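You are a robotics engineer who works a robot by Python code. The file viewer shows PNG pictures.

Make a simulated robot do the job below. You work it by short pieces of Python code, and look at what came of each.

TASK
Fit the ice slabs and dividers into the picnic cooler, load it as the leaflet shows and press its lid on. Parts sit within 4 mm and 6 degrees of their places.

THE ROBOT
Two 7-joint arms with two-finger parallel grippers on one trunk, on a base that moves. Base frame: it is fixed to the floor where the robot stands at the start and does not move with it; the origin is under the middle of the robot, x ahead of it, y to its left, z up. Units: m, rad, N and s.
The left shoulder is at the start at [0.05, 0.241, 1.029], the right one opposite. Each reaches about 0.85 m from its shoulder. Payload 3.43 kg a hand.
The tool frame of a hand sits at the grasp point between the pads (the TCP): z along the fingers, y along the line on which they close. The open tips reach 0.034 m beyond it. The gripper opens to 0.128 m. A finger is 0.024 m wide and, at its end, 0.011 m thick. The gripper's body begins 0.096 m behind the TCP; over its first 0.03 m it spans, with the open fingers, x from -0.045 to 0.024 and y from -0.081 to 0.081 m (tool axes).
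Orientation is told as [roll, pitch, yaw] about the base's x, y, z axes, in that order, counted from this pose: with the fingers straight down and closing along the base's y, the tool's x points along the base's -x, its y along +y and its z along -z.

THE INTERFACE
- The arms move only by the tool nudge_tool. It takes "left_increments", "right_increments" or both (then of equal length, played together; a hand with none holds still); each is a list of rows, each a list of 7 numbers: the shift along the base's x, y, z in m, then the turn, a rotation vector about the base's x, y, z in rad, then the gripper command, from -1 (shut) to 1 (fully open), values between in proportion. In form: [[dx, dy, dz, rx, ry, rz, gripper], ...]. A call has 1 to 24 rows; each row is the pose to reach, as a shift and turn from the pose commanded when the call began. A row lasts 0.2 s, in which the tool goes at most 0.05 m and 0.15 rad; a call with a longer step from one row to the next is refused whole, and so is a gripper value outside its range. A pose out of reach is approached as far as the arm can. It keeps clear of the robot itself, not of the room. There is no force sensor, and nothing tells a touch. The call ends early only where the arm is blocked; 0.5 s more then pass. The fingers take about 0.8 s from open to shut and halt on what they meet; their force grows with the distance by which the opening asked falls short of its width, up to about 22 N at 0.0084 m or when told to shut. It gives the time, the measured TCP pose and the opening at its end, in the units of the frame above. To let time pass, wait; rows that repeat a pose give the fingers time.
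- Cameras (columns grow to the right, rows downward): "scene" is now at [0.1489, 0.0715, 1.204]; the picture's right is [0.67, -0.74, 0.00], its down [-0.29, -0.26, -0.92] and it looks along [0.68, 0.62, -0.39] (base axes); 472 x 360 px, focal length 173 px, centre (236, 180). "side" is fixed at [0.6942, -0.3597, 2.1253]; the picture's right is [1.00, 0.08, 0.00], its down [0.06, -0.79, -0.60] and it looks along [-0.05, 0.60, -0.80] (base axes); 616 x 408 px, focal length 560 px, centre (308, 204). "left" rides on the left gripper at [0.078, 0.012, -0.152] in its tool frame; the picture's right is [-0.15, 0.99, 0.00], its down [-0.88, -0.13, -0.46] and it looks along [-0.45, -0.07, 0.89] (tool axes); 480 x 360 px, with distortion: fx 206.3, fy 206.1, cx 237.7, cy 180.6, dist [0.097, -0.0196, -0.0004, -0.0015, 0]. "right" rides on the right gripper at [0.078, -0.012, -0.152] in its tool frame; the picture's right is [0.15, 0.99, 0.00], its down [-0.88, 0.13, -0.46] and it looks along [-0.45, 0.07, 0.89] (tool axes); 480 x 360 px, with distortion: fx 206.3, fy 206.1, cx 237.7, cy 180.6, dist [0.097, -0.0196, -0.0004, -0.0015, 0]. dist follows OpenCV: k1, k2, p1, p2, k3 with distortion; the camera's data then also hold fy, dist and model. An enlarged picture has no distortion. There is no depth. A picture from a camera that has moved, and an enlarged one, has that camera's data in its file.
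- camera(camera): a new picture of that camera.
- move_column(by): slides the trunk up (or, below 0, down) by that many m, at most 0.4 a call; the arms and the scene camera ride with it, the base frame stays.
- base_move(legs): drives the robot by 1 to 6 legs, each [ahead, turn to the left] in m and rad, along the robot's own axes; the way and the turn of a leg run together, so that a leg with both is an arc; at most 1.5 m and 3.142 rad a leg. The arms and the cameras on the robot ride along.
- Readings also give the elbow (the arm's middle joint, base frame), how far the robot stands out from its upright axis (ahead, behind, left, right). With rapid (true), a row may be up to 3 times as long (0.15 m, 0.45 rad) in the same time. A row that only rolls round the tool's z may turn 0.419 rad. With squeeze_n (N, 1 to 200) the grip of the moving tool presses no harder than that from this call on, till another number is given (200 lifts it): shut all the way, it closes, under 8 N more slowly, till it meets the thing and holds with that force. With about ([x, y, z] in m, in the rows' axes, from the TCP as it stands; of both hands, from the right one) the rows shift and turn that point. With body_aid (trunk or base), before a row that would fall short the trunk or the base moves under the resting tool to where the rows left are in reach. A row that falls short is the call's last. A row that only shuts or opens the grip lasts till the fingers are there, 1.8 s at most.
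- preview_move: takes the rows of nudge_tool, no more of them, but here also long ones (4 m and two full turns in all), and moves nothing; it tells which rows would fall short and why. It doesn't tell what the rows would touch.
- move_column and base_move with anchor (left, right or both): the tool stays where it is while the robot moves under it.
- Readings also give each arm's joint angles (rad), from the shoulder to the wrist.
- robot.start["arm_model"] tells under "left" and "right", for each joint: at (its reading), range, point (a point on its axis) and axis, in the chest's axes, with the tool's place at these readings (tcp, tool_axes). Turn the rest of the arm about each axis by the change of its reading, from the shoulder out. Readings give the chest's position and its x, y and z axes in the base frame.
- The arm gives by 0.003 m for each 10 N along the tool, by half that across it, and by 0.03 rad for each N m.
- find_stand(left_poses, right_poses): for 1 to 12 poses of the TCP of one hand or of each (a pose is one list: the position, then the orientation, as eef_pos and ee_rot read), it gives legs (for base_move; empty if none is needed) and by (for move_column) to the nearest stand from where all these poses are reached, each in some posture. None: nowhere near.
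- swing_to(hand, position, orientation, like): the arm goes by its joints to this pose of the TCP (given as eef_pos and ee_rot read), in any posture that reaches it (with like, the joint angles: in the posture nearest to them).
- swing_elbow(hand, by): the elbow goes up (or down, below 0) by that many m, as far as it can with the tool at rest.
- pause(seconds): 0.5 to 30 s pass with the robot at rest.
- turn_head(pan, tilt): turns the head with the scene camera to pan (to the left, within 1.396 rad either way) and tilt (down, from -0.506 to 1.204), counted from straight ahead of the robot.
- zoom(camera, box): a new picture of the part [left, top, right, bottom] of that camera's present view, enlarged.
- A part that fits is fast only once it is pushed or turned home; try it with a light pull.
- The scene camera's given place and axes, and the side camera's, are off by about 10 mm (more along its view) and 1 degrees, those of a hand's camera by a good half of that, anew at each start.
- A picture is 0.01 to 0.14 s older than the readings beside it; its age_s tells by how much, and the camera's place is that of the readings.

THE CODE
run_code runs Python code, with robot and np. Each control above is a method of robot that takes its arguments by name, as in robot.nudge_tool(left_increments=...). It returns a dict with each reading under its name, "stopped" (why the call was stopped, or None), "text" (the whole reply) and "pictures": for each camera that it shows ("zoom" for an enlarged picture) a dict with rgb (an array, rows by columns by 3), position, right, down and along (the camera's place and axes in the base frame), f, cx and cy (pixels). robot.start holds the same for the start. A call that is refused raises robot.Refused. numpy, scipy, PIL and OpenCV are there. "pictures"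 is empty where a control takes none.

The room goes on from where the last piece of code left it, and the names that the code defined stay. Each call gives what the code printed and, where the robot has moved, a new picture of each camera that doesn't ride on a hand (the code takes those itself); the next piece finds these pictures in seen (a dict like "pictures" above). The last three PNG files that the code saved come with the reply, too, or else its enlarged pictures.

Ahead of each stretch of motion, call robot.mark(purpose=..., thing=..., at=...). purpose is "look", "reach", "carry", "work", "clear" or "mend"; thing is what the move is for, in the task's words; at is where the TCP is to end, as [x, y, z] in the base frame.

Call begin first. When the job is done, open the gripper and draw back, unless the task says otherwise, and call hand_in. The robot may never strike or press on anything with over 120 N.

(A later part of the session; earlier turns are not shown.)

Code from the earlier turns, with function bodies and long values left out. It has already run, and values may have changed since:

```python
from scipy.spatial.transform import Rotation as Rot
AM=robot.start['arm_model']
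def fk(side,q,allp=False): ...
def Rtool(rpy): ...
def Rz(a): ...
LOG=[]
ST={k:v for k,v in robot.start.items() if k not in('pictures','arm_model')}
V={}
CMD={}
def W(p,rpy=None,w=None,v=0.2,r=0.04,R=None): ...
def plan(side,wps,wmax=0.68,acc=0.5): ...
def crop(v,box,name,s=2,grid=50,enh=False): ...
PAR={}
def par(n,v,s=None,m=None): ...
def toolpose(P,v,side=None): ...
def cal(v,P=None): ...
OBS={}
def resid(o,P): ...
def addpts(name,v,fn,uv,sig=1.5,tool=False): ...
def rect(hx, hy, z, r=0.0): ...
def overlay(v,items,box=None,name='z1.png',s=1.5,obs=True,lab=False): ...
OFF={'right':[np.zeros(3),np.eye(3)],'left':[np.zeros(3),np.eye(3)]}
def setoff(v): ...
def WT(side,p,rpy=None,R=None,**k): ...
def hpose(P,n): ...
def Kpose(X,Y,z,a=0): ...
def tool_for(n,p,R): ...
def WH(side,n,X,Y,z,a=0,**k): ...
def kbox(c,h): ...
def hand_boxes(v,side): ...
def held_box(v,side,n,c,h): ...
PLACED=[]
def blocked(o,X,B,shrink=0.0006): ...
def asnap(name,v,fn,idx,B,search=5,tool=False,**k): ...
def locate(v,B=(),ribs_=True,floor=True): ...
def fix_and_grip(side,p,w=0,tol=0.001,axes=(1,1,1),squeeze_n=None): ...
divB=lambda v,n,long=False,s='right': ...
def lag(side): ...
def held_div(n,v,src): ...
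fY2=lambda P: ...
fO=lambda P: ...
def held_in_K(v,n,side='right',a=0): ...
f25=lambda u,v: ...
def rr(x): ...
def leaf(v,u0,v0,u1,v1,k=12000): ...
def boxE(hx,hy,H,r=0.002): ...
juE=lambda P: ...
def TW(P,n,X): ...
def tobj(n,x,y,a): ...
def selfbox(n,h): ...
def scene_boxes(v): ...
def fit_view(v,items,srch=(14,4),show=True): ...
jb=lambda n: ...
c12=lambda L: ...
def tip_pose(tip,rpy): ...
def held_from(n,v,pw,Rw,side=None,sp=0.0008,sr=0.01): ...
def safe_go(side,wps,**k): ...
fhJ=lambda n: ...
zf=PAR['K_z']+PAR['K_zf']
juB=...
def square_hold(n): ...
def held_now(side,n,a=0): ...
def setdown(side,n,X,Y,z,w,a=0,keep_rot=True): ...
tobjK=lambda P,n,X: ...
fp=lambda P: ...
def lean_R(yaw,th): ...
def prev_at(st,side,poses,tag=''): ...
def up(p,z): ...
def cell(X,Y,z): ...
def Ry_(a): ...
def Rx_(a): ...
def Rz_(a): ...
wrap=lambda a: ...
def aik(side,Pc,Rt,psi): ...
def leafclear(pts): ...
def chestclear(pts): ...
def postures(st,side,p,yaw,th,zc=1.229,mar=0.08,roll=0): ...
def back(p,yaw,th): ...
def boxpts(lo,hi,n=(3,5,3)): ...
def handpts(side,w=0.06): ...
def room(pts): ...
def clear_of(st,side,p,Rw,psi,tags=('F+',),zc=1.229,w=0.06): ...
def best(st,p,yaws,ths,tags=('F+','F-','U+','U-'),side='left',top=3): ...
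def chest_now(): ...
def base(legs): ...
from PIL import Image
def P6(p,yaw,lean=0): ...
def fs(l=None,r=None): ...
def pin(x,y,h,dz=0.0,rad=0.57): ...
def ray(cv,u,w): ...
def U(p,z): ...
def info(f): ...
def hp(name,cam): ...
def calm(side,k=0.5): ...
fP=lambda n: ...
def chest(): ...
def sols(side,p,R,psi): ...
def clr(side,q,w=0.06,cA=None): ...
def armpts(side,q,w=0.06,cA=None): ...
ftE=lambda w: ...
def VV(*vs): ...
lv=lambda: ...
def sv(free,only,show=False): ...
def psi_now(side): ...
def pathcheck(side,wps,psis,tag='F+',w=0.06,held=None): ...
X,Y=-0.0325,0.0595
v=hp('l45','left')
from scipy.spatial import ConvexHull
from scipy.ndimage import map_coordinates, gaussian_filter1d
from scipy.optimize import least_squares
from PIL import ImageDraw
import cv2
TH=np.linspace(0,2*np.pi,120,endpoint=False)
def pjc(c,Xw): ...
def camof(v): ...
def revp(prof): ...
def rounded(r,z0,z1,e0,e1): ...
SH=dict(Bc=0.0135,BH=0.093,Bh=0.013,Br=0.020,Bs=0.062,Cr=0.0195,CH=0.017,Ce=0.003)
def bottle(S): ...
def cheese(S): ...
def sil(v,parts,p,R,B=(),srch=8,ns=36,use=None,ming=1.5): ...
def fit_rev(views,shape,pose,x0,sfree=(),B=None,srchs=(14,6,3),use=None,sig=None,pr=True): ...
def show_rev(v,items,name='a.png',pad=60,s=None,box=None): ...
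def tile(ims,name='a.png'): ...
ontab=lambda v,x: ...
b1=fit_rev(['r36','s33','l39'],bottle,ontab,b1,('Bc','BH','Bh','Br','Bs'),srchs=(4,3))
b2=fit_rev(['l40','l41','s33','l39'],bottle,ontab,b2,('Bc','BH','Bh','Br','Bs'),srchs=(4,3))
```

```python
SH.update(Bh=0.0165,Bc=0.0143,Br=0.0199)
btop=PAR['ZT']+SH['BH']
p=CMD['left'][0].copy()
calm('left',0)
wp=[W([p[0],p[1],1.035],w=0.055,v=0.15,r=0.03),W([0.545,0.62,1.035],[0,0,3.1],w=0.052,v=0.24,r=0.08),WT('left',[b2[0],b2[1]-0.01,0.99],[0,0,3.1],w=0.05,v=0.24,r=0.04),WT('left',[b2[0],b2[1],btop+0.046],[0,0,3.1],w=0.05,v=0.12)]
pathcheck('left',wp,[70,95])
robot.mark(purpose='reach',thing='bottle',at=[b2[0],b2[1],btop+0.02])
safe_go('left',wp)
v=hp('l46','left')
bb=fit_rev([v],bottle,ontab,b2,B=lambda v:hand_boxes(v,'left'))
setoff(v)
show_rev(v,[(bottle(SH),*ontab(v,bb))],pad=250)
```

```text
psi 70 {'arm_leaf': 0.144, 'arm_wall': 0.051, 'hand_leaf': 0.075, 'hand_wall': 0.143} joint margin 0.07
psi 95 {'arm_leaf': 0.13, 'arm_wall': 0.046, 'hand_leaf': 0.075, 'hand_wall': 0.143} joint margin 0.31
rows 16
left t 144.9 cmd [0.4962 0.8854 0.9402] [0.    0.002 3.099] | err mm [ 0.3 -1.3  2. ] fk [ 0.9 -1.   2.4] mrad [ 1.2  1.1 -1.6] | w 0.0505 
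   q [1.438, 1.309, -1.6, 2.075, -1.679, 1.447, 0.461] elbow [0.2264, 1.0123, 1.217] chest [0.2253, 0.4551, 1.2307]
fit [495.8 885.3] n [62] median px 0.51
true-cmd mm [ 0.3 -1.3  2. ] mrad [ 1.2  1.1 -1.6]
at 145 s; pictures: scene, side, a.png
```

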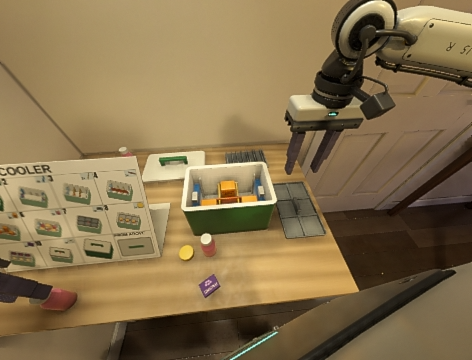

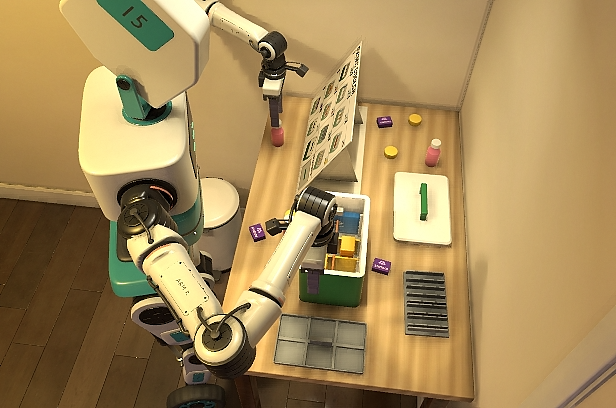

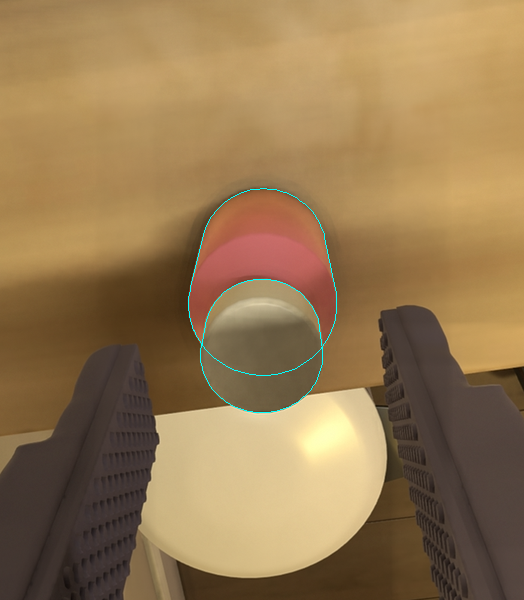

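```python
def held_rev(v,n,side,shape,B=None,srchs=(6,3),use=None,sig=(0.003,0.0006,0.001,0.004,0.02)):
    ks=[n+'_'+k for k in ('x','y','z','rx','ry')]; tp,tR=toolpose(PAR,v,side)
    def pose(v,x):
        hp_,hR=hpose({**PAR,**dict(zip(ks,x))},n); return tp+tR@hp_,tR@hR
    x=fit_rev([v],shape,pose,[PAR[k] for k in ks],B=B or (lambda v:hand_boxes(v,side)),srchs=srchs,use=use,sig=sig)
    PAR.update(zip(ks,x)); return pose(v,x)
pg=[bb[0],bb[1],btop+0.034-0.014]
safe_go('left',[WT('left',pg,[0,0,3.1],w=0.05,v=0.08)])
fix_and_grip('left',pg,0,tol=0.002,squeeze_n=15)
v=hp('l47','left')
bb=fit_rev([v],bottle,ontab,bb,B=lambda v:hand_boxes(v,'left'))
held_from('hB2',v,np.array([bb[0],bb[1],PAR['ZT']]),Rz(3.1)); print(hpose(PAR,'hB2'))
show_rev(v,[(bottle(SH),*ontab(v,bb))],pad=150)
```

```text
left t 145.9 cmd [0.4954 0.8866 0.9118] [0.001 0.001 3.102] | err mm [ 0.2 -0.1  1.6] fk [-0.2 -0.6  1.7] mrad [ 3.2  1.  -4.6] | w 0.0505 
   q [1.415, 1.297, -1.676, 2.051, -1.73, 1.365, 0.461] elbow [0.2296, 1.0126, 1.2135] chest [0.225, 0.4546, 1.232]
left over mm [ 0.3 -1.   0.4]
left t 147.6 cmd [0.4954 0.8866 0.9118] [0.001 0.001 3.102] | err mm [ 0.5 -0.7  1.9] fk [-0.5 -1.2  1.5] mrad [ 3.2  0.  -4.6] | w 0.028 
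   q [1.414, 1.297, -1.676, 2.053, -1.731, 1.365, 0.464] elbow [0.2296, 1.0126, 1.2135] chest [0.225, 0.4546, 1.232]
fit [495.8 886. ] n [45] median px 0.51
(array([-0.0002,  0.    ,  0.1138]), array([[-1.   ,  0.003,  0.001],
       [ 0.003,  1.   , -0.002],
       [-0.001, -0.002, -1.   ]]))
at 148 s; pictures: scene, side, a.png
```

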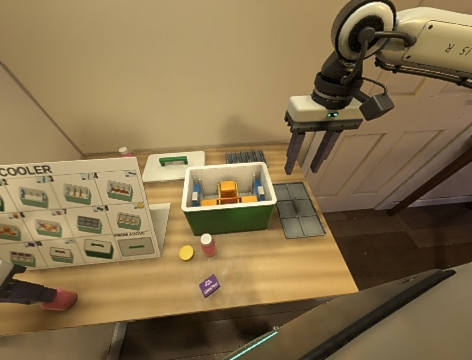

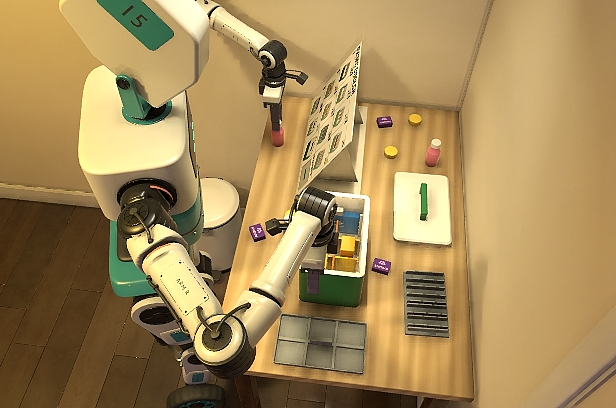

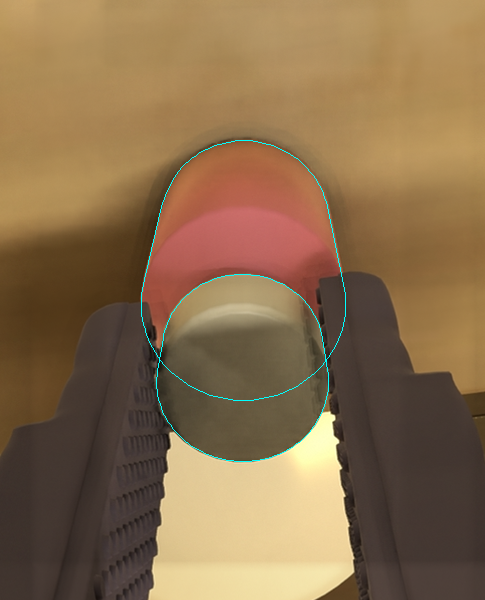

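```python
OFF['right']=[np.array([0.0003,0.0,0.0]),np.eye(3)]
robot.mark(purpose='reach',thing='bottle',at=[b1[0],b1[1],btop+0.02])
wp=[WT('right',[b1[0]-0.003,b1[1]-0.035,1.03],[0,0,-0.036],w=0.05,v=0.24,r=0.05),WT('right',[b1[0],b1[1],btop+0.046],[0,0,-0.036],w=0.05,v=0.14)]
pl=plan('right',wp); print([np.round(r[0],3).tolist() for r in pl])
safe_go('right',wp)
v=hp('r48','right')
locate(v)
bb1=fit_rev([v],bottle,ontab,b1,B=lambda v:hand_boxes(v,'right'))
setoff(v)
show_rev(v,[(bottle(SH),*ontab(v,bb1))],pad=250)
```

```text
[[0.657, 0.278, 1.059], [0.647, 0.302, 1.056], [0.631, 0.34, 1.05], [0.614, 0.381, 1.045], [0.597, 0.422, 1.039], [0.581, 0.462, 1.032], [0.573, 0.487, 1.016], [0.571, 0.502, 0.994], [0.572, 0.511, 0.97], [0.572, 0.52, 0.948], [0.573, 0.523, 0.94]]
right t 150.3 cmd [0.5727 0.5232 0.9399] [ 0.     0.    -0.036] | err mm [-1.1 -1.4 -0.2] fk [ 0.2 -1.8  0.6] mrad [-0.1 -2.   2. ] | w 0.0507 
   q [1.599, 0.33, -1.782, 1.958, -1.627, 1.372, -1.206] elbow [0.6459, 0.2369, 1.2382] chest [0.225, 0.4546, 1.232]
Traceback (most recent call last):
  File "code105", line 8, in <module>
    locate(v)
    ~~~~~~^^^
  File "code26", line 49, in locate
    r=resid(OBS['K@'+v],PAR);print('cooler edges',I,'rms',np.sqrt(np.mean(r*r)).round(2))
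            ~~~^^^^^^^^
KeyError: 'K@r48'
at 150 s; pictures: scene, side, 1810_zoom.png, 1811_zoom.png, 1812_zoom.png
```

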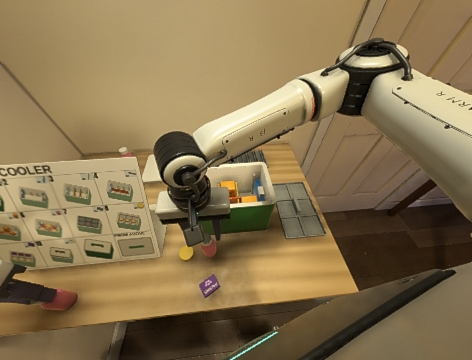

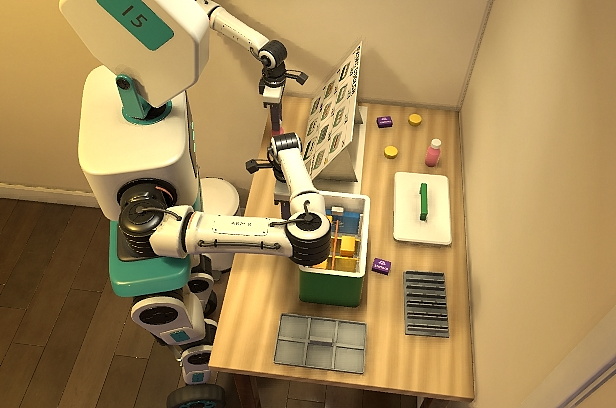

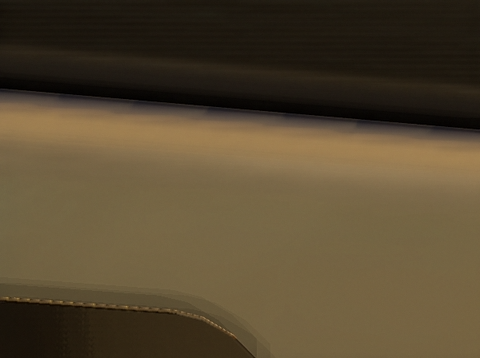

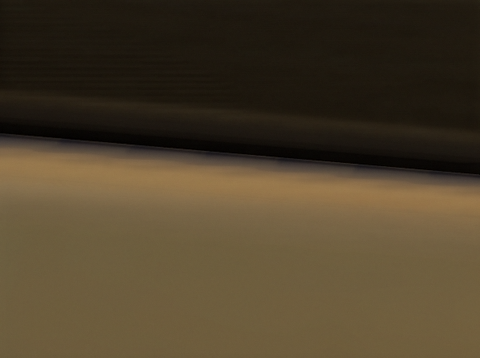

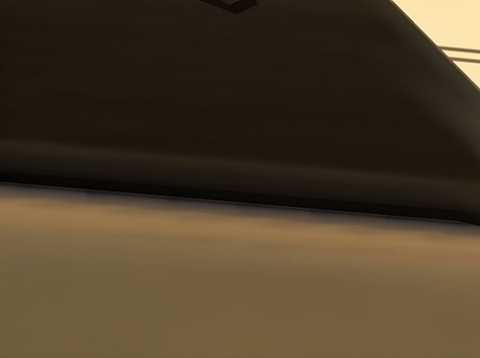

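```python
bb1=fit_rev([v],bottle,ontab,b1,B=lambda v:hand_boxes(v,'right'))
setoff(v)
c1=fit_rev(['r48','r36','s33','l39'],cheese,ontab,[0.570,0.591],('Cr','CH','Ce'),B=lambda v:(hand_boxes(v,'right') if v[0]=='r' else []))
tile([show_rev(v,[(bottle(SH),*ontab(v,bb1)),(cheese(SH),*ontab(v,c1))],None,box=[700,100,1900,1100],s=0.7),show_rev('s33',[(cheese(SH),*ontab(v,c1))],None,pad=20,s=3)])
```

```text
fit [572.3 523.1] n [61] median px 0.02
true-cmd mm [-1.1 -1.4 -0.2] mrad [-0.1 -2.   2. ]
fit [571.3 590.1  21.5  13.8  -1.8] n [34, 29, 36, 36] median px 0.68
at 150 s; pictures: a.png
```

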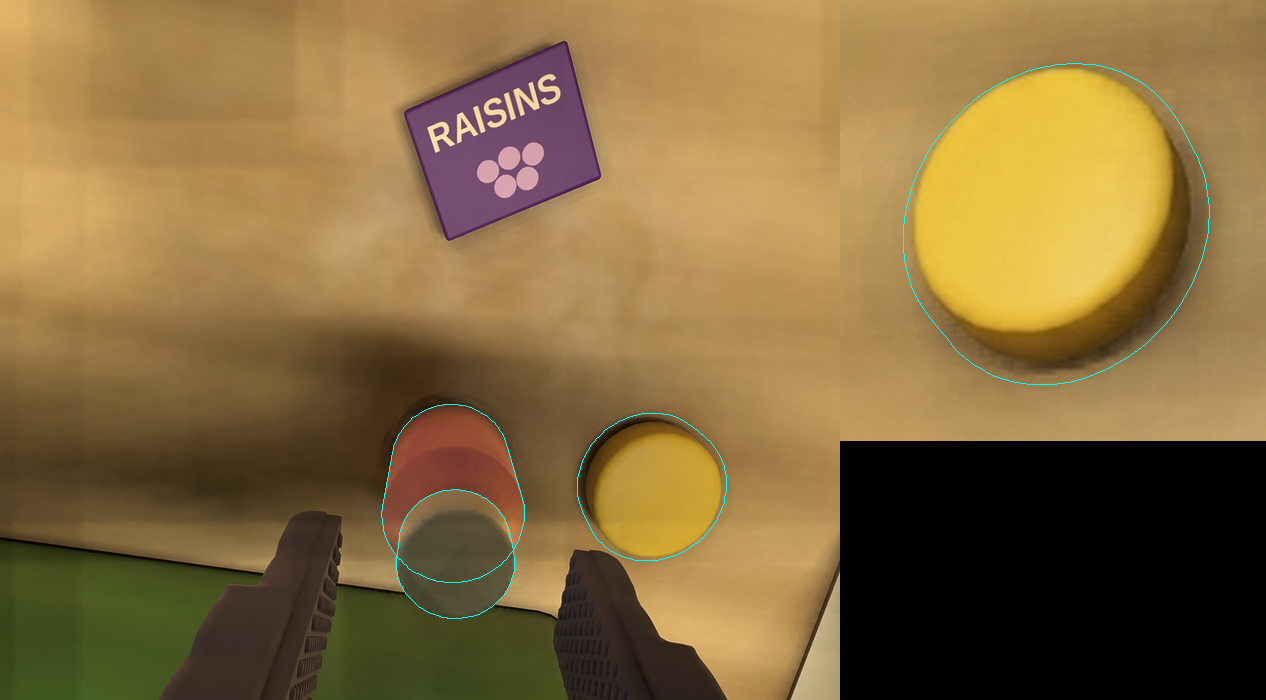

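```python
SH.update(Cr=0.0195,CH=0.017,Ce=0.003)
calm('right')
pg=[bb1[0],bb1[1],btop+0.034-0.014]
safe_go('right',[WT('right',pg,[0,0,-0.036],w=0.05,v=0.08)])
fix_and_grip('right',pg,0,tol=0.002,squeeze_n=15)
v=hp('r49','right')
bb1=fit_rev([v],bottle,ontab,bb1,B=lambda v:hand_boxes(v,'right'))
held_from('hB1',v,np.array([bb1[0],bb1[1],PAR['ZT']]),Rz(-0.036)); print(hpose(PAR,'hB1'))
im1=show_rev(v,[(bottle(SH),*ontab(v,bb1))],None,pad=100)
assert 0.026<ST['right_width']<0.031
X,Y=0.0325,-0.0595
pt=tool_for('hB1',*Kpose(X,Y,zf))[0]
robot.mark(purpose='carry',thing='bottle',at=[float(t) for t in pt])
calm('right',0)
safe_go('right',[WT('right',[bb1[0],bb1[1],1.096],[0,0,-0.036],v=0.2,r=0.03),WH('right','hB1',X,Y,0.970,v=0.2)])
v=hp('r50','right')
boB=lambda v,n,s:held_box(v,s,n,[0,0,0.047],[0.02,0.02,0.047])
print(boB(v,'hB1','right'))
pR=held_rev(v,'hB1','right',bottle)
Bx=boB(v,'hB1','right'); Bx=Bx if isinstance(Bx,list) else [Bx]
locate(v,Bx); setoff(v); held_in_K(v,'hB1')
pR=held_rev(v,'hB1','right',bottle)
tile([im1,show_rev(v,[(bottle(SH),*pR)],None,pad=350)])
```

```text
right t 151.3 cmd [0.5731 0.5237 0.9141] [-0.     0.002 -0.038] | err mm [-2.4 -1.9  1.3] fk [-1.5 -2.3  0.8] mrad [-0.1 -4.   4. ] | w 0.0507 
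   q [1.553, 0.319, -1.82, 1.939, -1.682, 1.339, -1.203] elbow [0.6468, 0.2399, 1.2211] chest [0.225, 0.4546, 1.232]
left over mm [ 1.2  1.4 -1.3]
right t 153.2 cmd [0.5731 0.5237 0.9141] [-0.     0.002 -0.038] | err mm [-2.3 -1.9  1. ] fk [-1.5 -2.2  0.8] mrad [-0.1 -4.   4. ] | w 0.0279 
   q [1.553, 0.319, -1.82, 1.939, -1.682, 1.339, -1.203] elbow [0.6468, 0.2399, 1.2211] chest [0.225, 0.4546, 1.232]
fit [572.4 521.9] n [44] median px 0.54
(array([-0.0013,  0.    ,  0.1152]), array([[-1.   , -0.002, -0.002],
       [-0.002,  1.   ,  0.   ],
       [ 0.002,  0.   , -1.   ]]))
right t 156.0 cmd [0.7279 0.3876 1.0863] [-0.    -0.    -0.037] | err mm [ 0.6 -0.3 -0.6] fk [-0.3 -0.5  1. ] mrad [-0.1 -2.   2.6] | w 0.0279 
   q [1.805, 0.745, -1.588, 1.717, -1.381, 1.681, -1.857] elbow [0.6164, 0.1112, 1.2817] chest [0.2239, 0.4553, 1.2296]
(array([0.7301, 0.3872, 1.0175]), array([0.02 , 0.02 , 0.047]), array([[ 0.9994,  0.036 , -0.    ],
       [-0.036 ,  0.9994,  0.    ],
       [-0.    , -0.    ,  1.    ]]))
fit [ -1.2   0.3 114.8   4.2  -0. ] n [45] median px 0.15
cooler edges [0, 1, 2, 3, 4, 5, 12, 13, 14, 15, 17, 18, 19, 21, 22, 23, 24, 25, 30, 31, 33, 34, 35] rms 0.88
true-cmd mm [ 0.3 -0.1  0.1] mrad [ 0.7 -1.8  3. ]
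hB1 in cooler mm [ 31.5 -60.7 971.6] mrad [4.9 0.2 1. ]
fit [ -1.2   0.4 114.9   4.5   0.3] n [45] median px 0.04
at 156 s; pictures: scene, side, a.png
```

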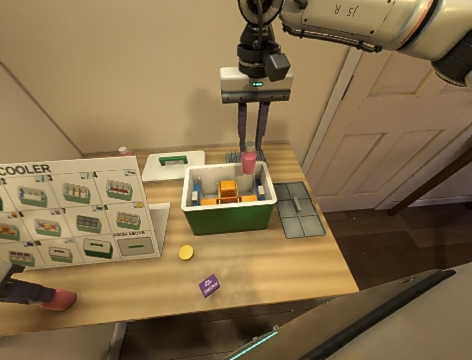

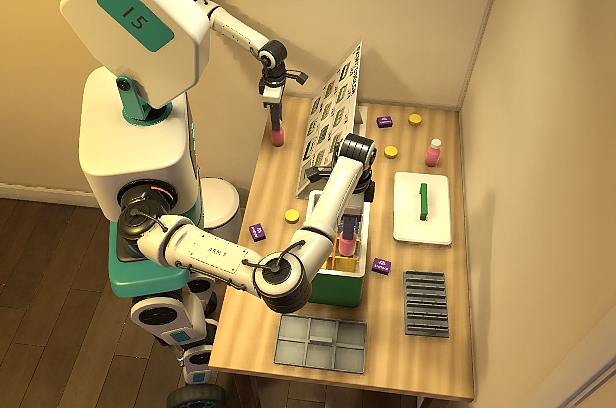

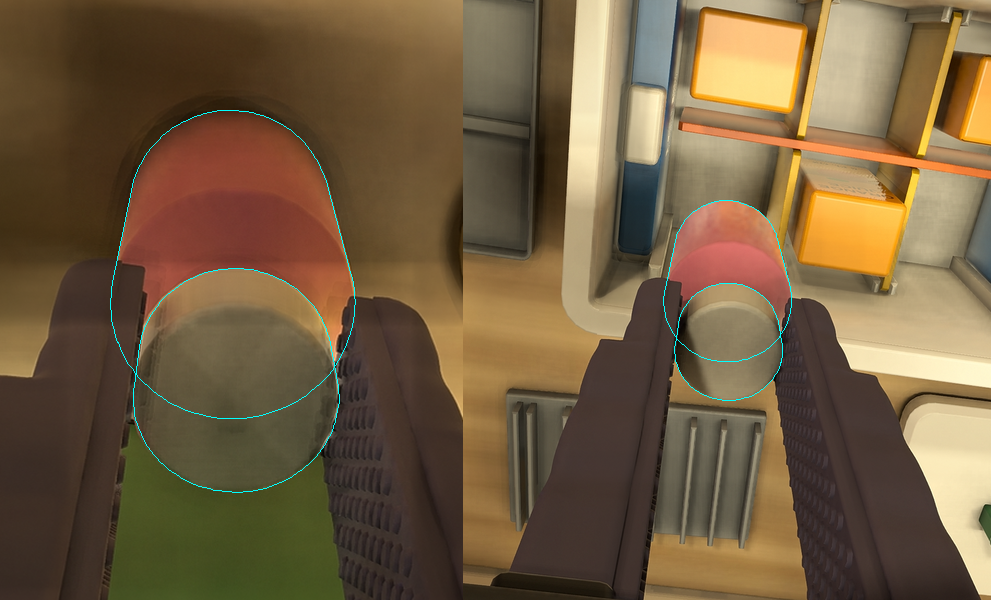

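```python
calm('right')
safe_go('right',[WH('right','hB1',X,Y,0.93,v=0.12),WH('right','hB1',X,Y,zf+0.002,v=0.12)])
v=hp('r51','right')
locate(v,[boB(v,'hB1','right')]); setoff(v)
pR=held_rev(v,'hB1','right',bottle,B=lambda v:scene_boxes(v)+[f() for f in PLACED]); held_in_K(v,'hB1')
show_rev(v,[(bottle(SH),*pR)],pad=400)
```

```text
right t 158.0 cmd [0.729  0.3891 0.9301] [-0.005 -0.001 -0.038] | err mm [-0.3  0.9 -1.2] fk [ 0.7  1.9 -0.9] mrad [-1.8 -1.4  3.6] | w 0.0279 
   q [1.534, 0.731, -1.728, 1.724, -1.628, 1.401, -1.836] elbow [0.6222, 0.1166, 1.218] chest [0.2246, 0.4563, 1.2307]
cooler edges [0, 2, 4, 12, 13, 14, 15, 17, 18, 19, 22, 23, 34, 35] rms 0.71
true-cmd mm [ 0.8  0.8 -1.2] mrad [-2.1 -1.3  2.2]
fit [ -1.2   0.4 114.5   4.9  -0.9] n [40] median px 0.17
hB1 in cooler mm [ 33.  -59.1 814.4] mrad [-2.3 -0.8 -0.8]
at 158 s; pictures: scene, side, a.png
```

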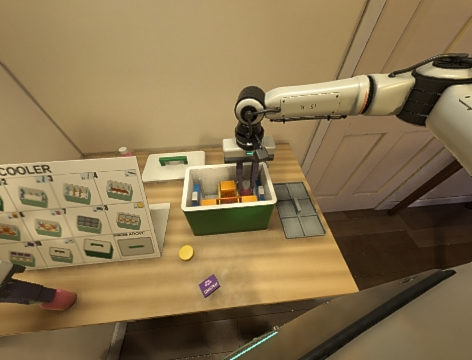

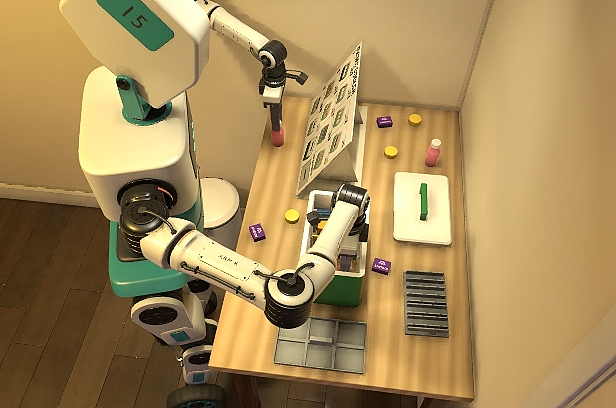

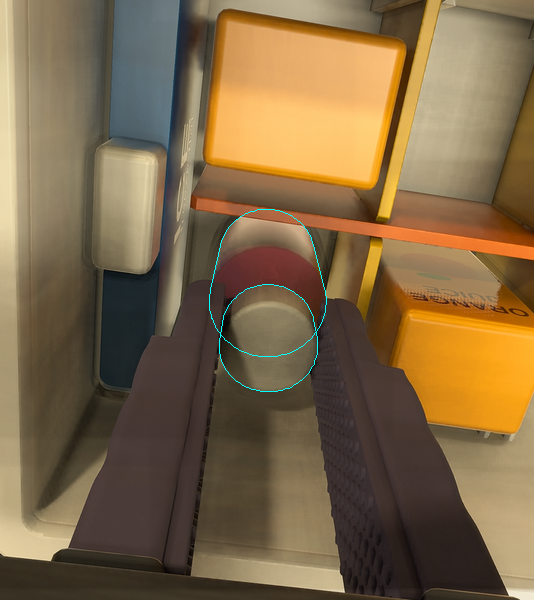

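```python
setdown('right','hB1',X,Y,zf-0.0005,0.038)
held_now('right','hB1')
PLACED.append(lambda: kbox([0.0325,-0.0595,zf-PAR['K_z']+0.047],[0.017,0.017,0.047]))
RG={s:np.array(AM[s]['range']) for s in ('left','right')}
def stand_cA(h,x=0.2247,y=0.4555,z=1.23): return np.array([x,y,z]),Rz(np.radians(h))
def evalp(side,cA,tip,yaw,lean,psi,tag,w=0.06):
    R=Rtool([0,np.radians(lean),np.radians(yaw)]); p=np.array(tip)-0.034*R[:,2]; c,A=cA
    ss=[s for s in aik(side,A.T@(p-c),A.T@R,np.radians(psi)) if s[0]==tag]
    if not ss: return None
    q=ss[0][1].copy(); rg=RG[side]
    m=min((q-rg[:,0]).min(),(rg[:,1]-q).min()); o=clr(side,q,w,cA); o['m']=round(float(m),2); o['q']=q.round(2); return o
def search(side,h,tip,yaws,leans,w=0.06,groups=(('F+',range(30,101,10)),('F+',range(-80,-29,10)),('U+',range(-30,41,10))),x=0.2247,qmin=0.45):
    cA=stand_cA(h,x)
    for tag,ps in groups:
        b=None
        for yw in yaws:
            for ln in leans:
                for psi in ps:
                    o=evalp(side,cA,tip,yw,ln,psi,tag,w)
                    if o is None or o['m']<0.08 or o['q'][3]<qmin: continue
                    sc=min(o['arm_leaf'],o['hand_leaf'],o['arm_wall']+0.02,o['hand_wall']+0.02)-0.0003*abs(ln)
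                    if b is None or sc>b[0]: b=(sc,yw,ln,psi,o)
        if b: o=b[4]; print('   h',h,tag,'yaw',b[1],'lean',b[2],'psi',b[3],'arm',o['arm_leaf'],o['arm_wall'],'hand',o['hand_leaf'],o['hand_wall'],'q',o['q'].tolist())
import time; t0=time.time()
for h in (-28,-36):
    print('C2'); search('left',h,[0.9356,1.020,0.804],[50,70,90,230,250,270],[-35,-28,-20,20,28,35])
    print('R3'); search('left',h,[0.8357,1.0013,0.804],[13,103,193,283],[-30,-20,-10,0,10,20,30],0.06)
    print('C3'); search('left',h,[0.8555,0.865,0.804],[90,135,180,225,270],[-15,0,15])
    print(time.time()-t0)
```

```text
right t 158.9 cmd [0.7285 0.3887 0.9285] [-0.005 -0.001 -0.038] | err mm [-0.9  0.1 -0.3] fk [ 0.1  0.6 -0.7] mrad [ 0.1 -2.5  1.6] | w 0.0381 
   q [1.532, 0.737, -1.73, 1.731, -1.632, 1.398, -1.834] elbow [0.6233, 0.1118, 1.2141] chest [0.2246, 0.4564, 1.2307]
by readings mm [ 31.4 -59.8 813.6] mrad [-0.1 -1.9 -1.5]
C2
   h -28 F+ yaw 70 lean -28 psi 30 arm 0.02 0.135 hand 0.091 0.067 q [1.36, 1.07, -2.46, 0.5, -1.13, 0.8, -1.9]
   h -28 F+ yaw 230 lean 28 psi -50 arm 0.025 0.121 hand 0.063 0.053 q [1.47, 0.73, 2.39, 0.78, 1.05, 0.52, -0.03]
R3
   h -28 F+ yaw 103 lean -10 psi 50 arm 0.02 0.089 hand 0.022 0.053 q [1.43, 1.36, -2.17, 0.76, -1.2, 1.06, -1.5]
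   h -28 F+ yaw 283 lean 20 psi -50 arm 0.039 0.132 hand 0.035 0.05 q [1.54, 0.68, 2.34, 0.86, 0.67, 0.82, 1.12]
   h -28 U+ yaw 13 lean -10 psi 10 arm 0.002 0.055 hand 0.006 0.012 q [-1.02, 1.92, -0.36, 0.97, -0.13, 0.63, 2.7]
C3
   h -28 F+ yaw 135 lean -15 psi 50 arm 0.046 0.119 hand 0.094 0.099 q [1.53, 1.11, -2.28, 0.83, -1.21, 1.23, -0.65]
   h -28 F+ yaw 135 lean -15 psi -40 arm 0.066 0.12 hand 0.094 0.099 q [1.6, 0.55, 2.46, 0.83, 0.54, 1.03, -1.26]
   h -28 U+ yaw 225 lean 15 psi 0 arm 0.023 0.218 hand 0.042 0.161 q [-1.05, 2.34, -0.39, 1.43, -0.39, 0.27, 0.77]
1.585390567779541
C2
   h -36 F+ yaw 70 lean -28 psi 30 arm 0.031 0.135 hand 0.091 0.067 q [1.41, 1.31, -2.49, 0.65, -1.19, 0.73, -1.85]
   h -36 F+ yaw 70 lean -28 psi -50 arm 0.039 0.135 hand 0.091 0.067 q [1.39, 0.9, 2.46, 0.65, 0.67, 0.62, -2.51]
R3
   h -36 F+ yaw 103 lean 0 psi 40 arm 0.02 0.043 hand 0.023 0.028 q [0.67, 1.53, -1.58, 0.61, -0.78, 1.07, -1.84]
   h -36 F+ yaw 283 lean 20 psi -70 arm 0.037 0.132 hand 0.035 0.05 q [1.39, 0.76, 2.14, 0.94, 1.11, 0.89, 0.89]
   h -36 U+ yaw 283 lean 20 psi 20 arm 0.039 0.132 hand 0.035 0.05 q [-1.04, 1.82, -0.18, 0.94, -0.94, 0.83, 1.77]
C3
   h -36 F+ yaw 135 lean -15 psi 50 arm 0.053 0.119 hand 0.094 0.099 q [1.65, 1.36, -2.39, 0.96, -1.25, 1.2, -0.63]
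   h -36 F+ yaw 135 lean -15 psi -40 arm 0.08 0.12 hand 0.094 0.099 q [1.66, 0.7, 2.42, 0.96, 0.56, 0.95, -1.35]
   h -36 U+ yaw 90 lean 0 psi 0 arm 0.063 0.171 hand 0.068 0.142 q [-1.0, 2.09, -0.51, 1.15, 0.0, 0.69, -2.07]
3.0849852561950684
at 159 s; pictures: scene, side
```

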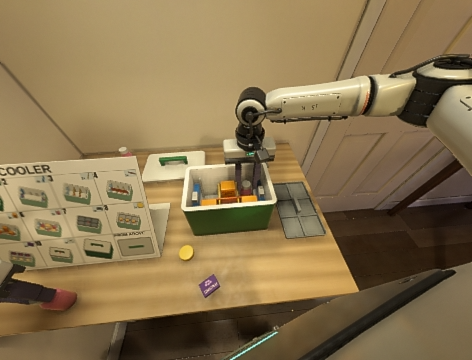

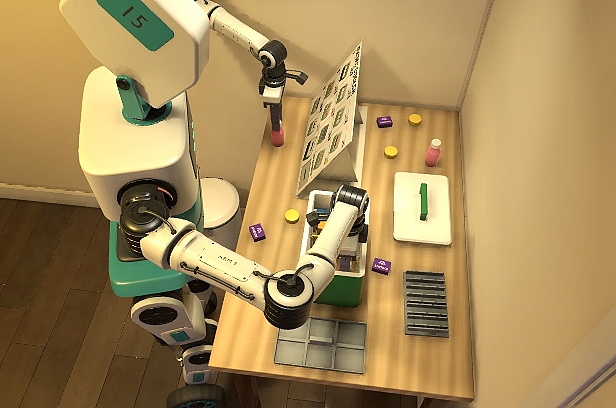

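```python
print(len(LOG)); 
for e in LOG[-2:]: print(type(e), str(e)[:700])
```

```text
75
<class 'dict'> {'stopped': None, 'text': "clock: 158.0\nleft_eef_pos: [0.4959, 0.8859, 0.9137]\nleft_ee_rot: [-0.002, 0.001, 3.097]\nleft_width: 0.028\nleft_joint angles: [1.417, 1.297, -1.674, 2.054, -1.73, 1.368, 0.464]\nleft_elbow: [0.2297, 1.013, 1.2087]\nright_eef_pos: [0.7287, 0.39, 0.9289]\nright_ee_rot: [-0.007, -0.002, -0.034]\nright_width: 0.0279\nright_joint angles: [1.534, 0.731, -1.728, 1.724, -1.628, 1.401, -1.836]\nright_elbow: [0.6222, 0.1166, 1.218]\nright joints allow a turn about the tool's z of: [4.887, -1.047]\ntrunk travel left (down, up): [-0.402, -0.001]\nrobot x, y, heading: [0.2247, 0.4571, 0.269]\nstands out: [0.517, 0.28, 0.598, 0.499]\nchest position: [0.2246, 0.4563, 1.2307]\n
<class 'dict'> {'stopped': None, 'text': "clock: 158.9\nleft_eef_pos: [0.4959, 0.8859, 0.9137]\nleft_ee_rot: [-0.002, 0.001, 3.097]\nleft_width: 0.028\nleft_joint angles: [1.417, 1.297, -1.674, 2.054, -1.73, 1.368, 0.464]\nleft_elbow: [0.2297, 1.013, 1.2087]\nright_eef_pos: [0.7276, 0.3888, 0.9282]\nright_ee_rot: [-0.005, -0.003, -0.036]\nright_width: 0.0381\nright_joint angles: [1.532, 0.737, -1.73, 1.731, -1.632, 1.398, -1.834]\nright_elbow: [0.6233, 0.1118, 1.2141]\nright joints allow a turn about the tool's z of: [4.712, -1.047]\ntrunk travel left (down, up): [-0.402, -0.001]\nrobot x, y, heading: [0.2247, 0.4571, 0.269]\nstands out: [0.516, 0.28, 0.598, 0.5]\nchest position: [0.2246, 0.4564, 1.2307]\n
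at 159 s; pictures: none, as the robot has not moved
```

```python
def jac(side,q):
    o=fk(side,q,True); p,R=o[0],o[1]; J=np.zeros((6,7))
    for i in range(7):
        d=q.copy(); d[i]+=1e-5; p2,R2=fk(side,d)[:2]; J[:3,i]=(p2-p)/1e-5; J[3:,i]=Rot.from_matrix(R2@R.T).as_rotvec()/1e-5
    return p,R,J
def track(side,q,poses,Wt=None,pull=None,n=2):
    q=np.array(q,float); Wt=np.ones(7) if Wt is None else Wt; out=[]
    for pc,Rc in poses:
        for it in range(n):
            p,R,J=jac(side,q); e=np.r_[pc-p,Rot.from_matrix(Rc@R.T).as_rotvec()]
            JW=J/Wt; q=q+JW.T@np.linalg.solve(JW@J.T+1e-7*np.eye(6),e)
        out.append(q.copy())
    return out
def line(side,qa,qb,n=25):
    pa,Ra=fk(side,qa)[:2]; pb,Rb=fk(side,qb)[:2]; rv_=Rot.from_matrix(Rb@Ra.T).as_rotvec()
    return [(pa+t*(pb-pa),Rot.from_rotvec(t*rv_).as_matrix()@Ra) for t in np.linspace(0,1,n)[1:]]
def psi_of(side,q):
    p,R=fk(side,q)[:2]
    return min(((np.abs(s[1][:6]-q[:6]).sum(),ps,s[0]) for ps in np.arange(-130,131,1.0) for s in aik(side,p,R,np.radians(ps))),key=lambda t:t[0])[1]
for side in ('right','left'):
    Q=[np.array(e[side+'_joint angles']) for e in LOG if side+'_joint angles' in e]
    prs=[(a,b) for a,b in zip(Q[:-1],Q[1:]) if np.abs(a-b).max()>0.15]
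    for a,b in prs[-14:]:
        qs=track(side,a,line(side,a,b))[-1]
        print(side,'psi',psi_of(side,a),'->',psi_of(side,b),'model',psi_of(side,qs),b.round(2).tolist())
```

```text
right psi -69.0 -> -79.0 model -80.0 [2.07, 0.98, -1.98, 1.66, -1.3, 1.56, -0.93]
right psi -79.0 -> -71.0 model -72.0 [1.96, 0.9, -2.12, 1.96, -1.44, 1.27, -0.01]
right psi -67.0 -> -71.0 model -72.0 [1.66, -0.22, -1.9, 1.27, -1.4, 1.24, -0.82]
right psi -71.0 -> -72.0 model -72.0 [1.66, -0.32, -1.84, 0.98, -1.32, 1.38, -0.99]
right psi -79.0 -> -89.0 model -85.0 [1.81, 0.94, -1.64, 1.66, -1.25, 1.72, -1.8]
right psi -89.0 -> -82.0 model -82.0 [1.56, 0.92, -1.77, 1.65, -1.43, 1.4, -1.85]
right psi -82.0 -> -88.0 model -87.0 [1.82, 0.96, -1.65, 1.82, -1.4, 1.65, -1.68]
right psi -88.0 -> -86.0 model -85.0 [1.53, 0.89, -1.78, 2.48, -1.77, 1.44, -2.34]
right psi -86.0 -> -86.0 model -88.0 [1.85, 0.79, -1.61, 1.95, -1.34, 1.64, -1.66]
right psi -86.0 -> -83.0 model -83.0 [1.58, 0.79, -1.78, 1.98, -1.65, 1.38, -1.64]
right psi -83.0 -> -91.0 model -90.0 [1.83, 1.2, -1.62, 2.13, -1.4, 1.67, -1.91]
right psi -91.0 -> -82.0 model -84.0 [1.6, 0.33, -1.78, 1.96, -1.63, 1.37, -1.21]
right psi -82.0 -> -88.0 model -86.0 [1.8, 0.74, -1.59, 1.72, -1.38, 1.68, -1.86]
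right psi -88.0 -> -84.0 model -84.0 [1.53, 0.73, -1.73, 1.72, -1.63, 1.4, -1.84]
left psi 71.0 -> 106.0 model 51.0 [1.21, 1.31, -0.87, 2.07, -1.48, 1.92, -0.9]
left psi 106.0 -> 96.0 model 95.0 [0.95, 1.29, -1.0, 1.75, -1.73, 1.57, -1.23]
left psi 94.0 -> 88.0 model 118.0 [1.75, -0.0, -1.48, 1.31, -1.42, 1.7, 1.02]
left psi 88.0 -> 88.0 model 88.0 [1.5, 0.0, -1.67, 1.36, -1.62, 1.46, 1.06]
left psi 88.0 -> 87.0 model 84.0 [1.44, 1.31, -1.6, 2.08, -1.68, 1.45, 0.46]
at 159 s; pictures: none, as the robot has not moved
```

```python
crop('r32',[620,80,1300,960],'a.png',1.3,50,True)
crop('s33',[1600,340,2000,740],'b.png',2.6,50,True)
crop('l43',[2100,150,2600,820],'c.png',1.6,50,True)
```

```text
at 159 s; pictures: a.png, b.png, c.png
```

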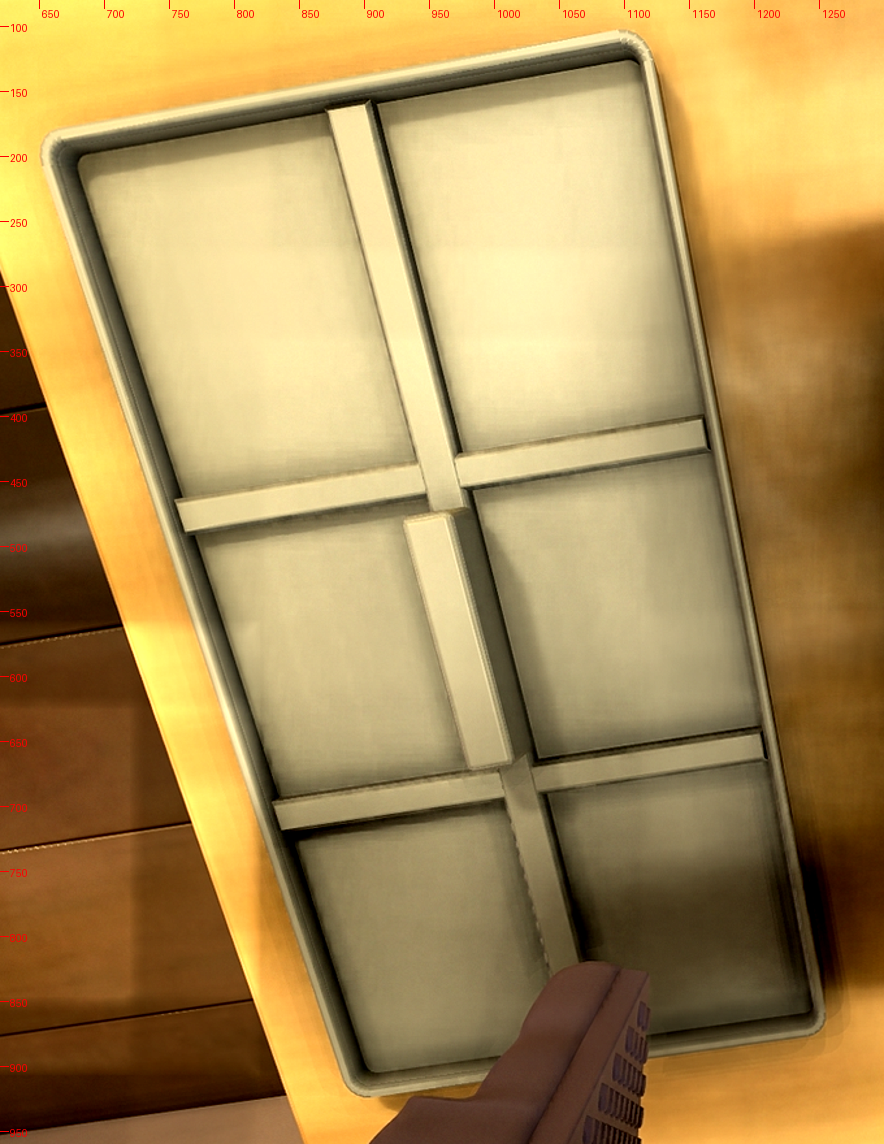

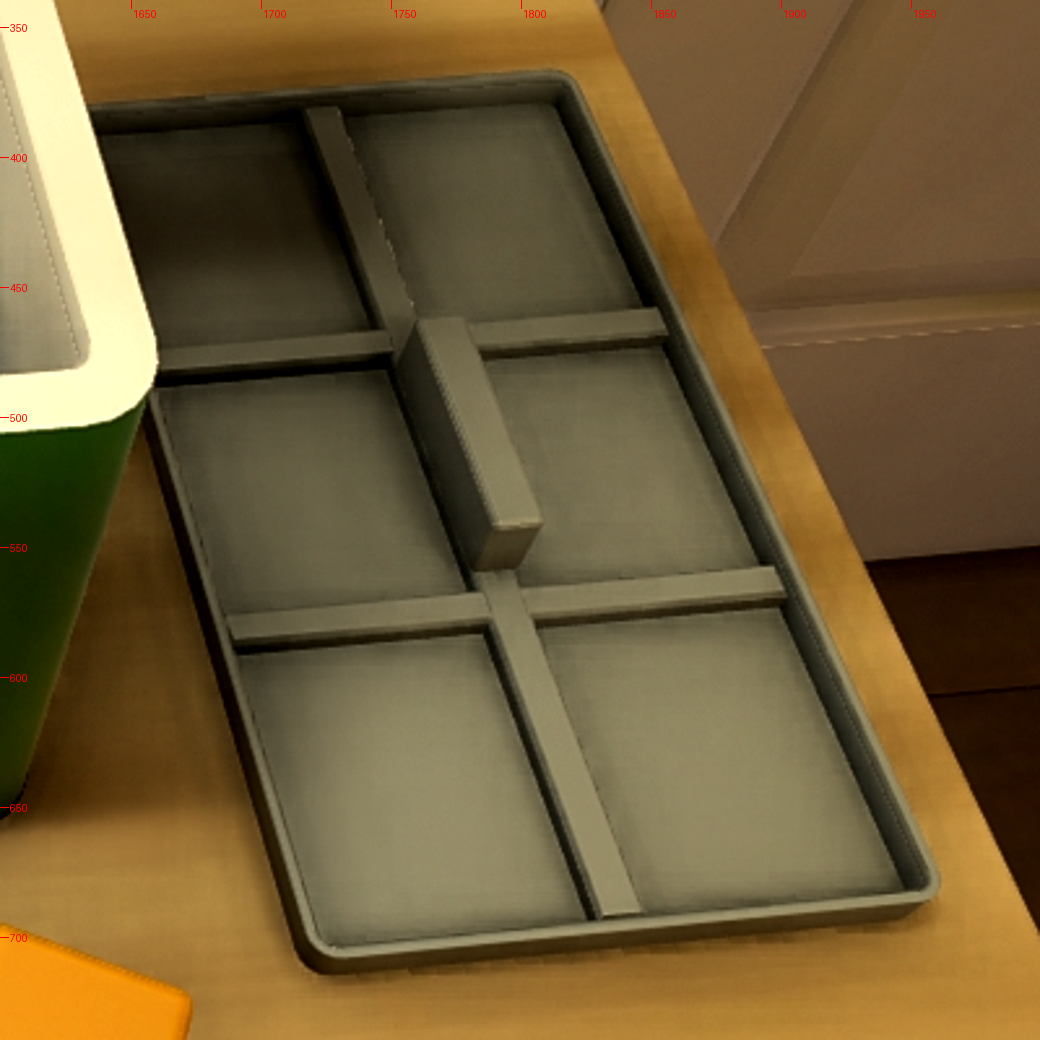

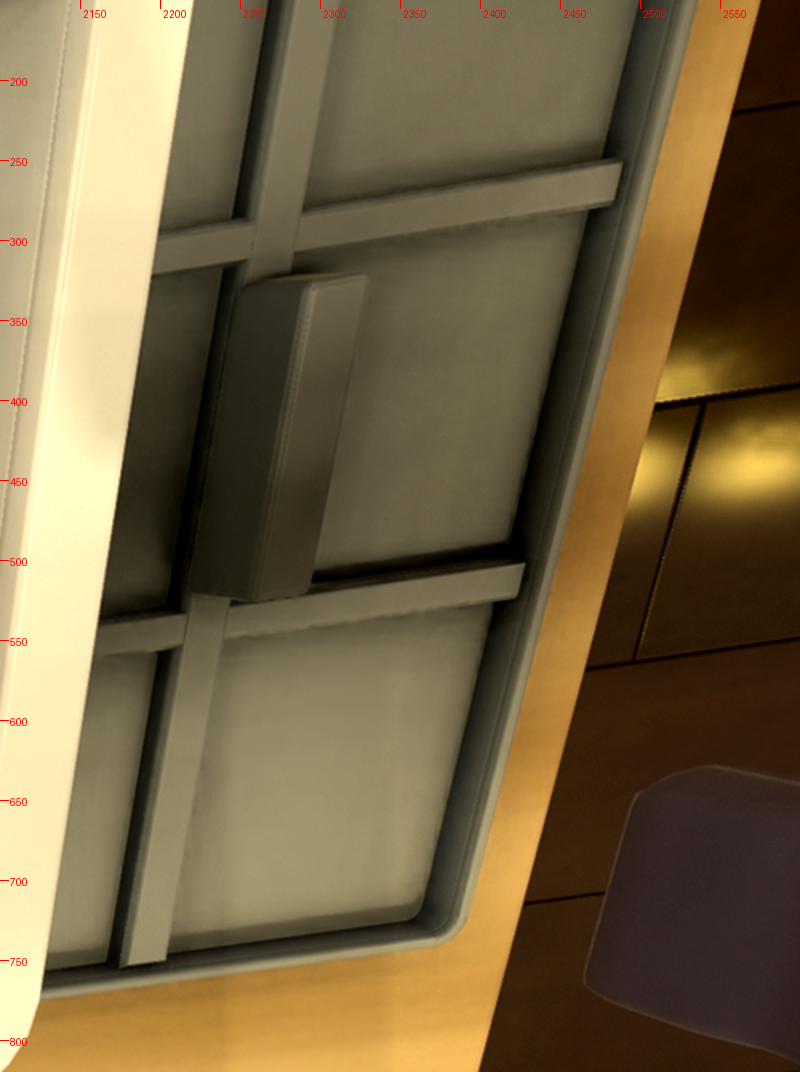

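```python
for k,x in dict(T_hx=0.065,T_hy=0.109,T_H=0.012,T_ix=0.0625,T_iy=0.1065,T_f=0.003,T_r=0.008,T_w=0.0045,T_yc=0.036,T_hl=0.027,T_hw=0.005,T_hz=0.027).items(): par(k,x,0.01)
tobj('TR',0.68,0.215,-np.pi/2)
def tpt(P,spec):
    o=[]
    for s in spec:
        if s[0]=='L': o.append([s[1]*P['T_w'],s[2]*P['T_iy'],P['T_r']])
        if s[0]=='C': o.append([s[1]*P['T_ix'],s[2]*P['T_yc']+s[3]*P['T_w'],P['T_r']])
        if s[0]=='H': o.append([s[1]*P['T_hw'],s[2]*P['T_hl'],P['T_hz']])
    return TW(P,'TR',o)
D={'r32':[(('L',1,-1),(871.5,164.6)),(('L',-1,-1),(905.4,157.7)),(('C',1,-1,-1),(755.4,464.6)),(('C',1,-1,1),(763,489.2)),(('C',-1,-1,-1),(1160.8,401.5)),(('C',-1,-1,1),(1165.4,424.6)),(('C',1,1,-1),(830,696.2)),(('C',1,1,1),(836.2,717.7)),(('C',-1,1,-1),(1205.4,643.8)),(('C',-1,1,1),(1210,663.8)),(('H',1,-1),(930,478.5)),(('H',-1,-1),(967.7,472.3)),(('H',1,1),(980.8,671.5)),(('H',-1,1),(1016.2,666.9))],
's33':[(('L',-1,1),(1716.9,381.9)),(('L',1,1),(1729.6,381.2)),(('C',1,-1,1),(1897.3,558.1)),(('C',1,-1,-1),(1902.3,569.6)),(('C',1,1,1),(1852.3,458.5)),(('C',1,1,-1),(1856.5,468.5)),(('H',-1,1),(1760.4,462.7)),(('H',1,1),(1778.5,461.5)),(('H',-1,-1),(1790.4,543.5)),(('H',1,-1),(1808.8,541.2))],
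'l43':[(('C',1,1,1),(2489.4,250)),(('C',1,1,-1),(2482.5,278.1)),(('C',1,-1,1),(2428.8,501.9)),(('C',1,-1,-1),(2423.1,523.1)),(('L',-1,-1),(2174.4,754.4)),(('L',1,-1),(2203.1,750.6)),(('H',-1,1),(2292.5,325)),(('H',1,1),(2329.4,321.9)),(('H',-1,-1),(2256.3,525)),(('H',1,-1),(2293.8,520))]}
for vv,L_ in D.items(): addpts('TRp@'+vv,vv,(lambda P,sp=[a for a,b in L_]:tpt(P,sp)),np.array([b for a,b in L_])-0.5)
TK=[k for k in PAR if k.startswith('T_')]+['TR_x','TR_y','TR_a']
sv(TK,['TRp@'+vv for vv in D],True)
def trE(P):
    E=list(rect(P['T_hx'],P['T_hy'],P['T_H']-0.0003,0.008))+list(rect(P['T_ix'],P['T_iy'],P['T_f'],0.004))+list(rect(P['T_hx'],P['T_hy'],0.0003,0.008))+list(rect(P['T_hw'],P['T_hl'],P['T_hz'],0.001))
    for s in (-1,1):
        E.append([[s*P['T_w'],-P['T_iy'],P['T_r']],[s*P['T_w'],-P['T_yc']-0.006,P['T_r']]]); E.append([[s*P['T_w'],P['T_iy'],P['T_r']],[s*P['T_w'],P['T_yc']+0.006,P['T_r']]])
        for t in (-1,1):
            for u in (-1,1): E.append([[u*0.008,s*P['T_yc']+t*P['T_w'],P['T_r']],[u*P['T_ix'],s*P['T_yc']+t*P['T_w'],P['T_r']]])
    return np.array(E)
fTR=lambda P:TW(P,'TR',trE(P))
print({k:round(float(PAR[k])*1e3,1) for k in TK})
overlay('r32',[(fTR,)],[620,80,1300,960],'a.png',1.3,obs=False); overlay('s33',[(fTR,)],[1600,340,2000,740],'b.png',2.6,obs=False)
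```

```text
{'T_hx': 65.0, 'T_hy': 109.0, 'T_H': 12.0, 'T_ix': 62.2, 'T_iy': 106.1, 'T_f': 3.0, 'T_r': 8.7, 'T_w': 3.6, 'T_yc': 35.0, 'T_hl': 27.4, 'T_hw': 5.4, 'T_hz': 28.9, 'TR_x': 683.1, 'TR_y': 214.7, 'TR_a': -1609.1}
at 159 s; pictures: a.png, b.png
```

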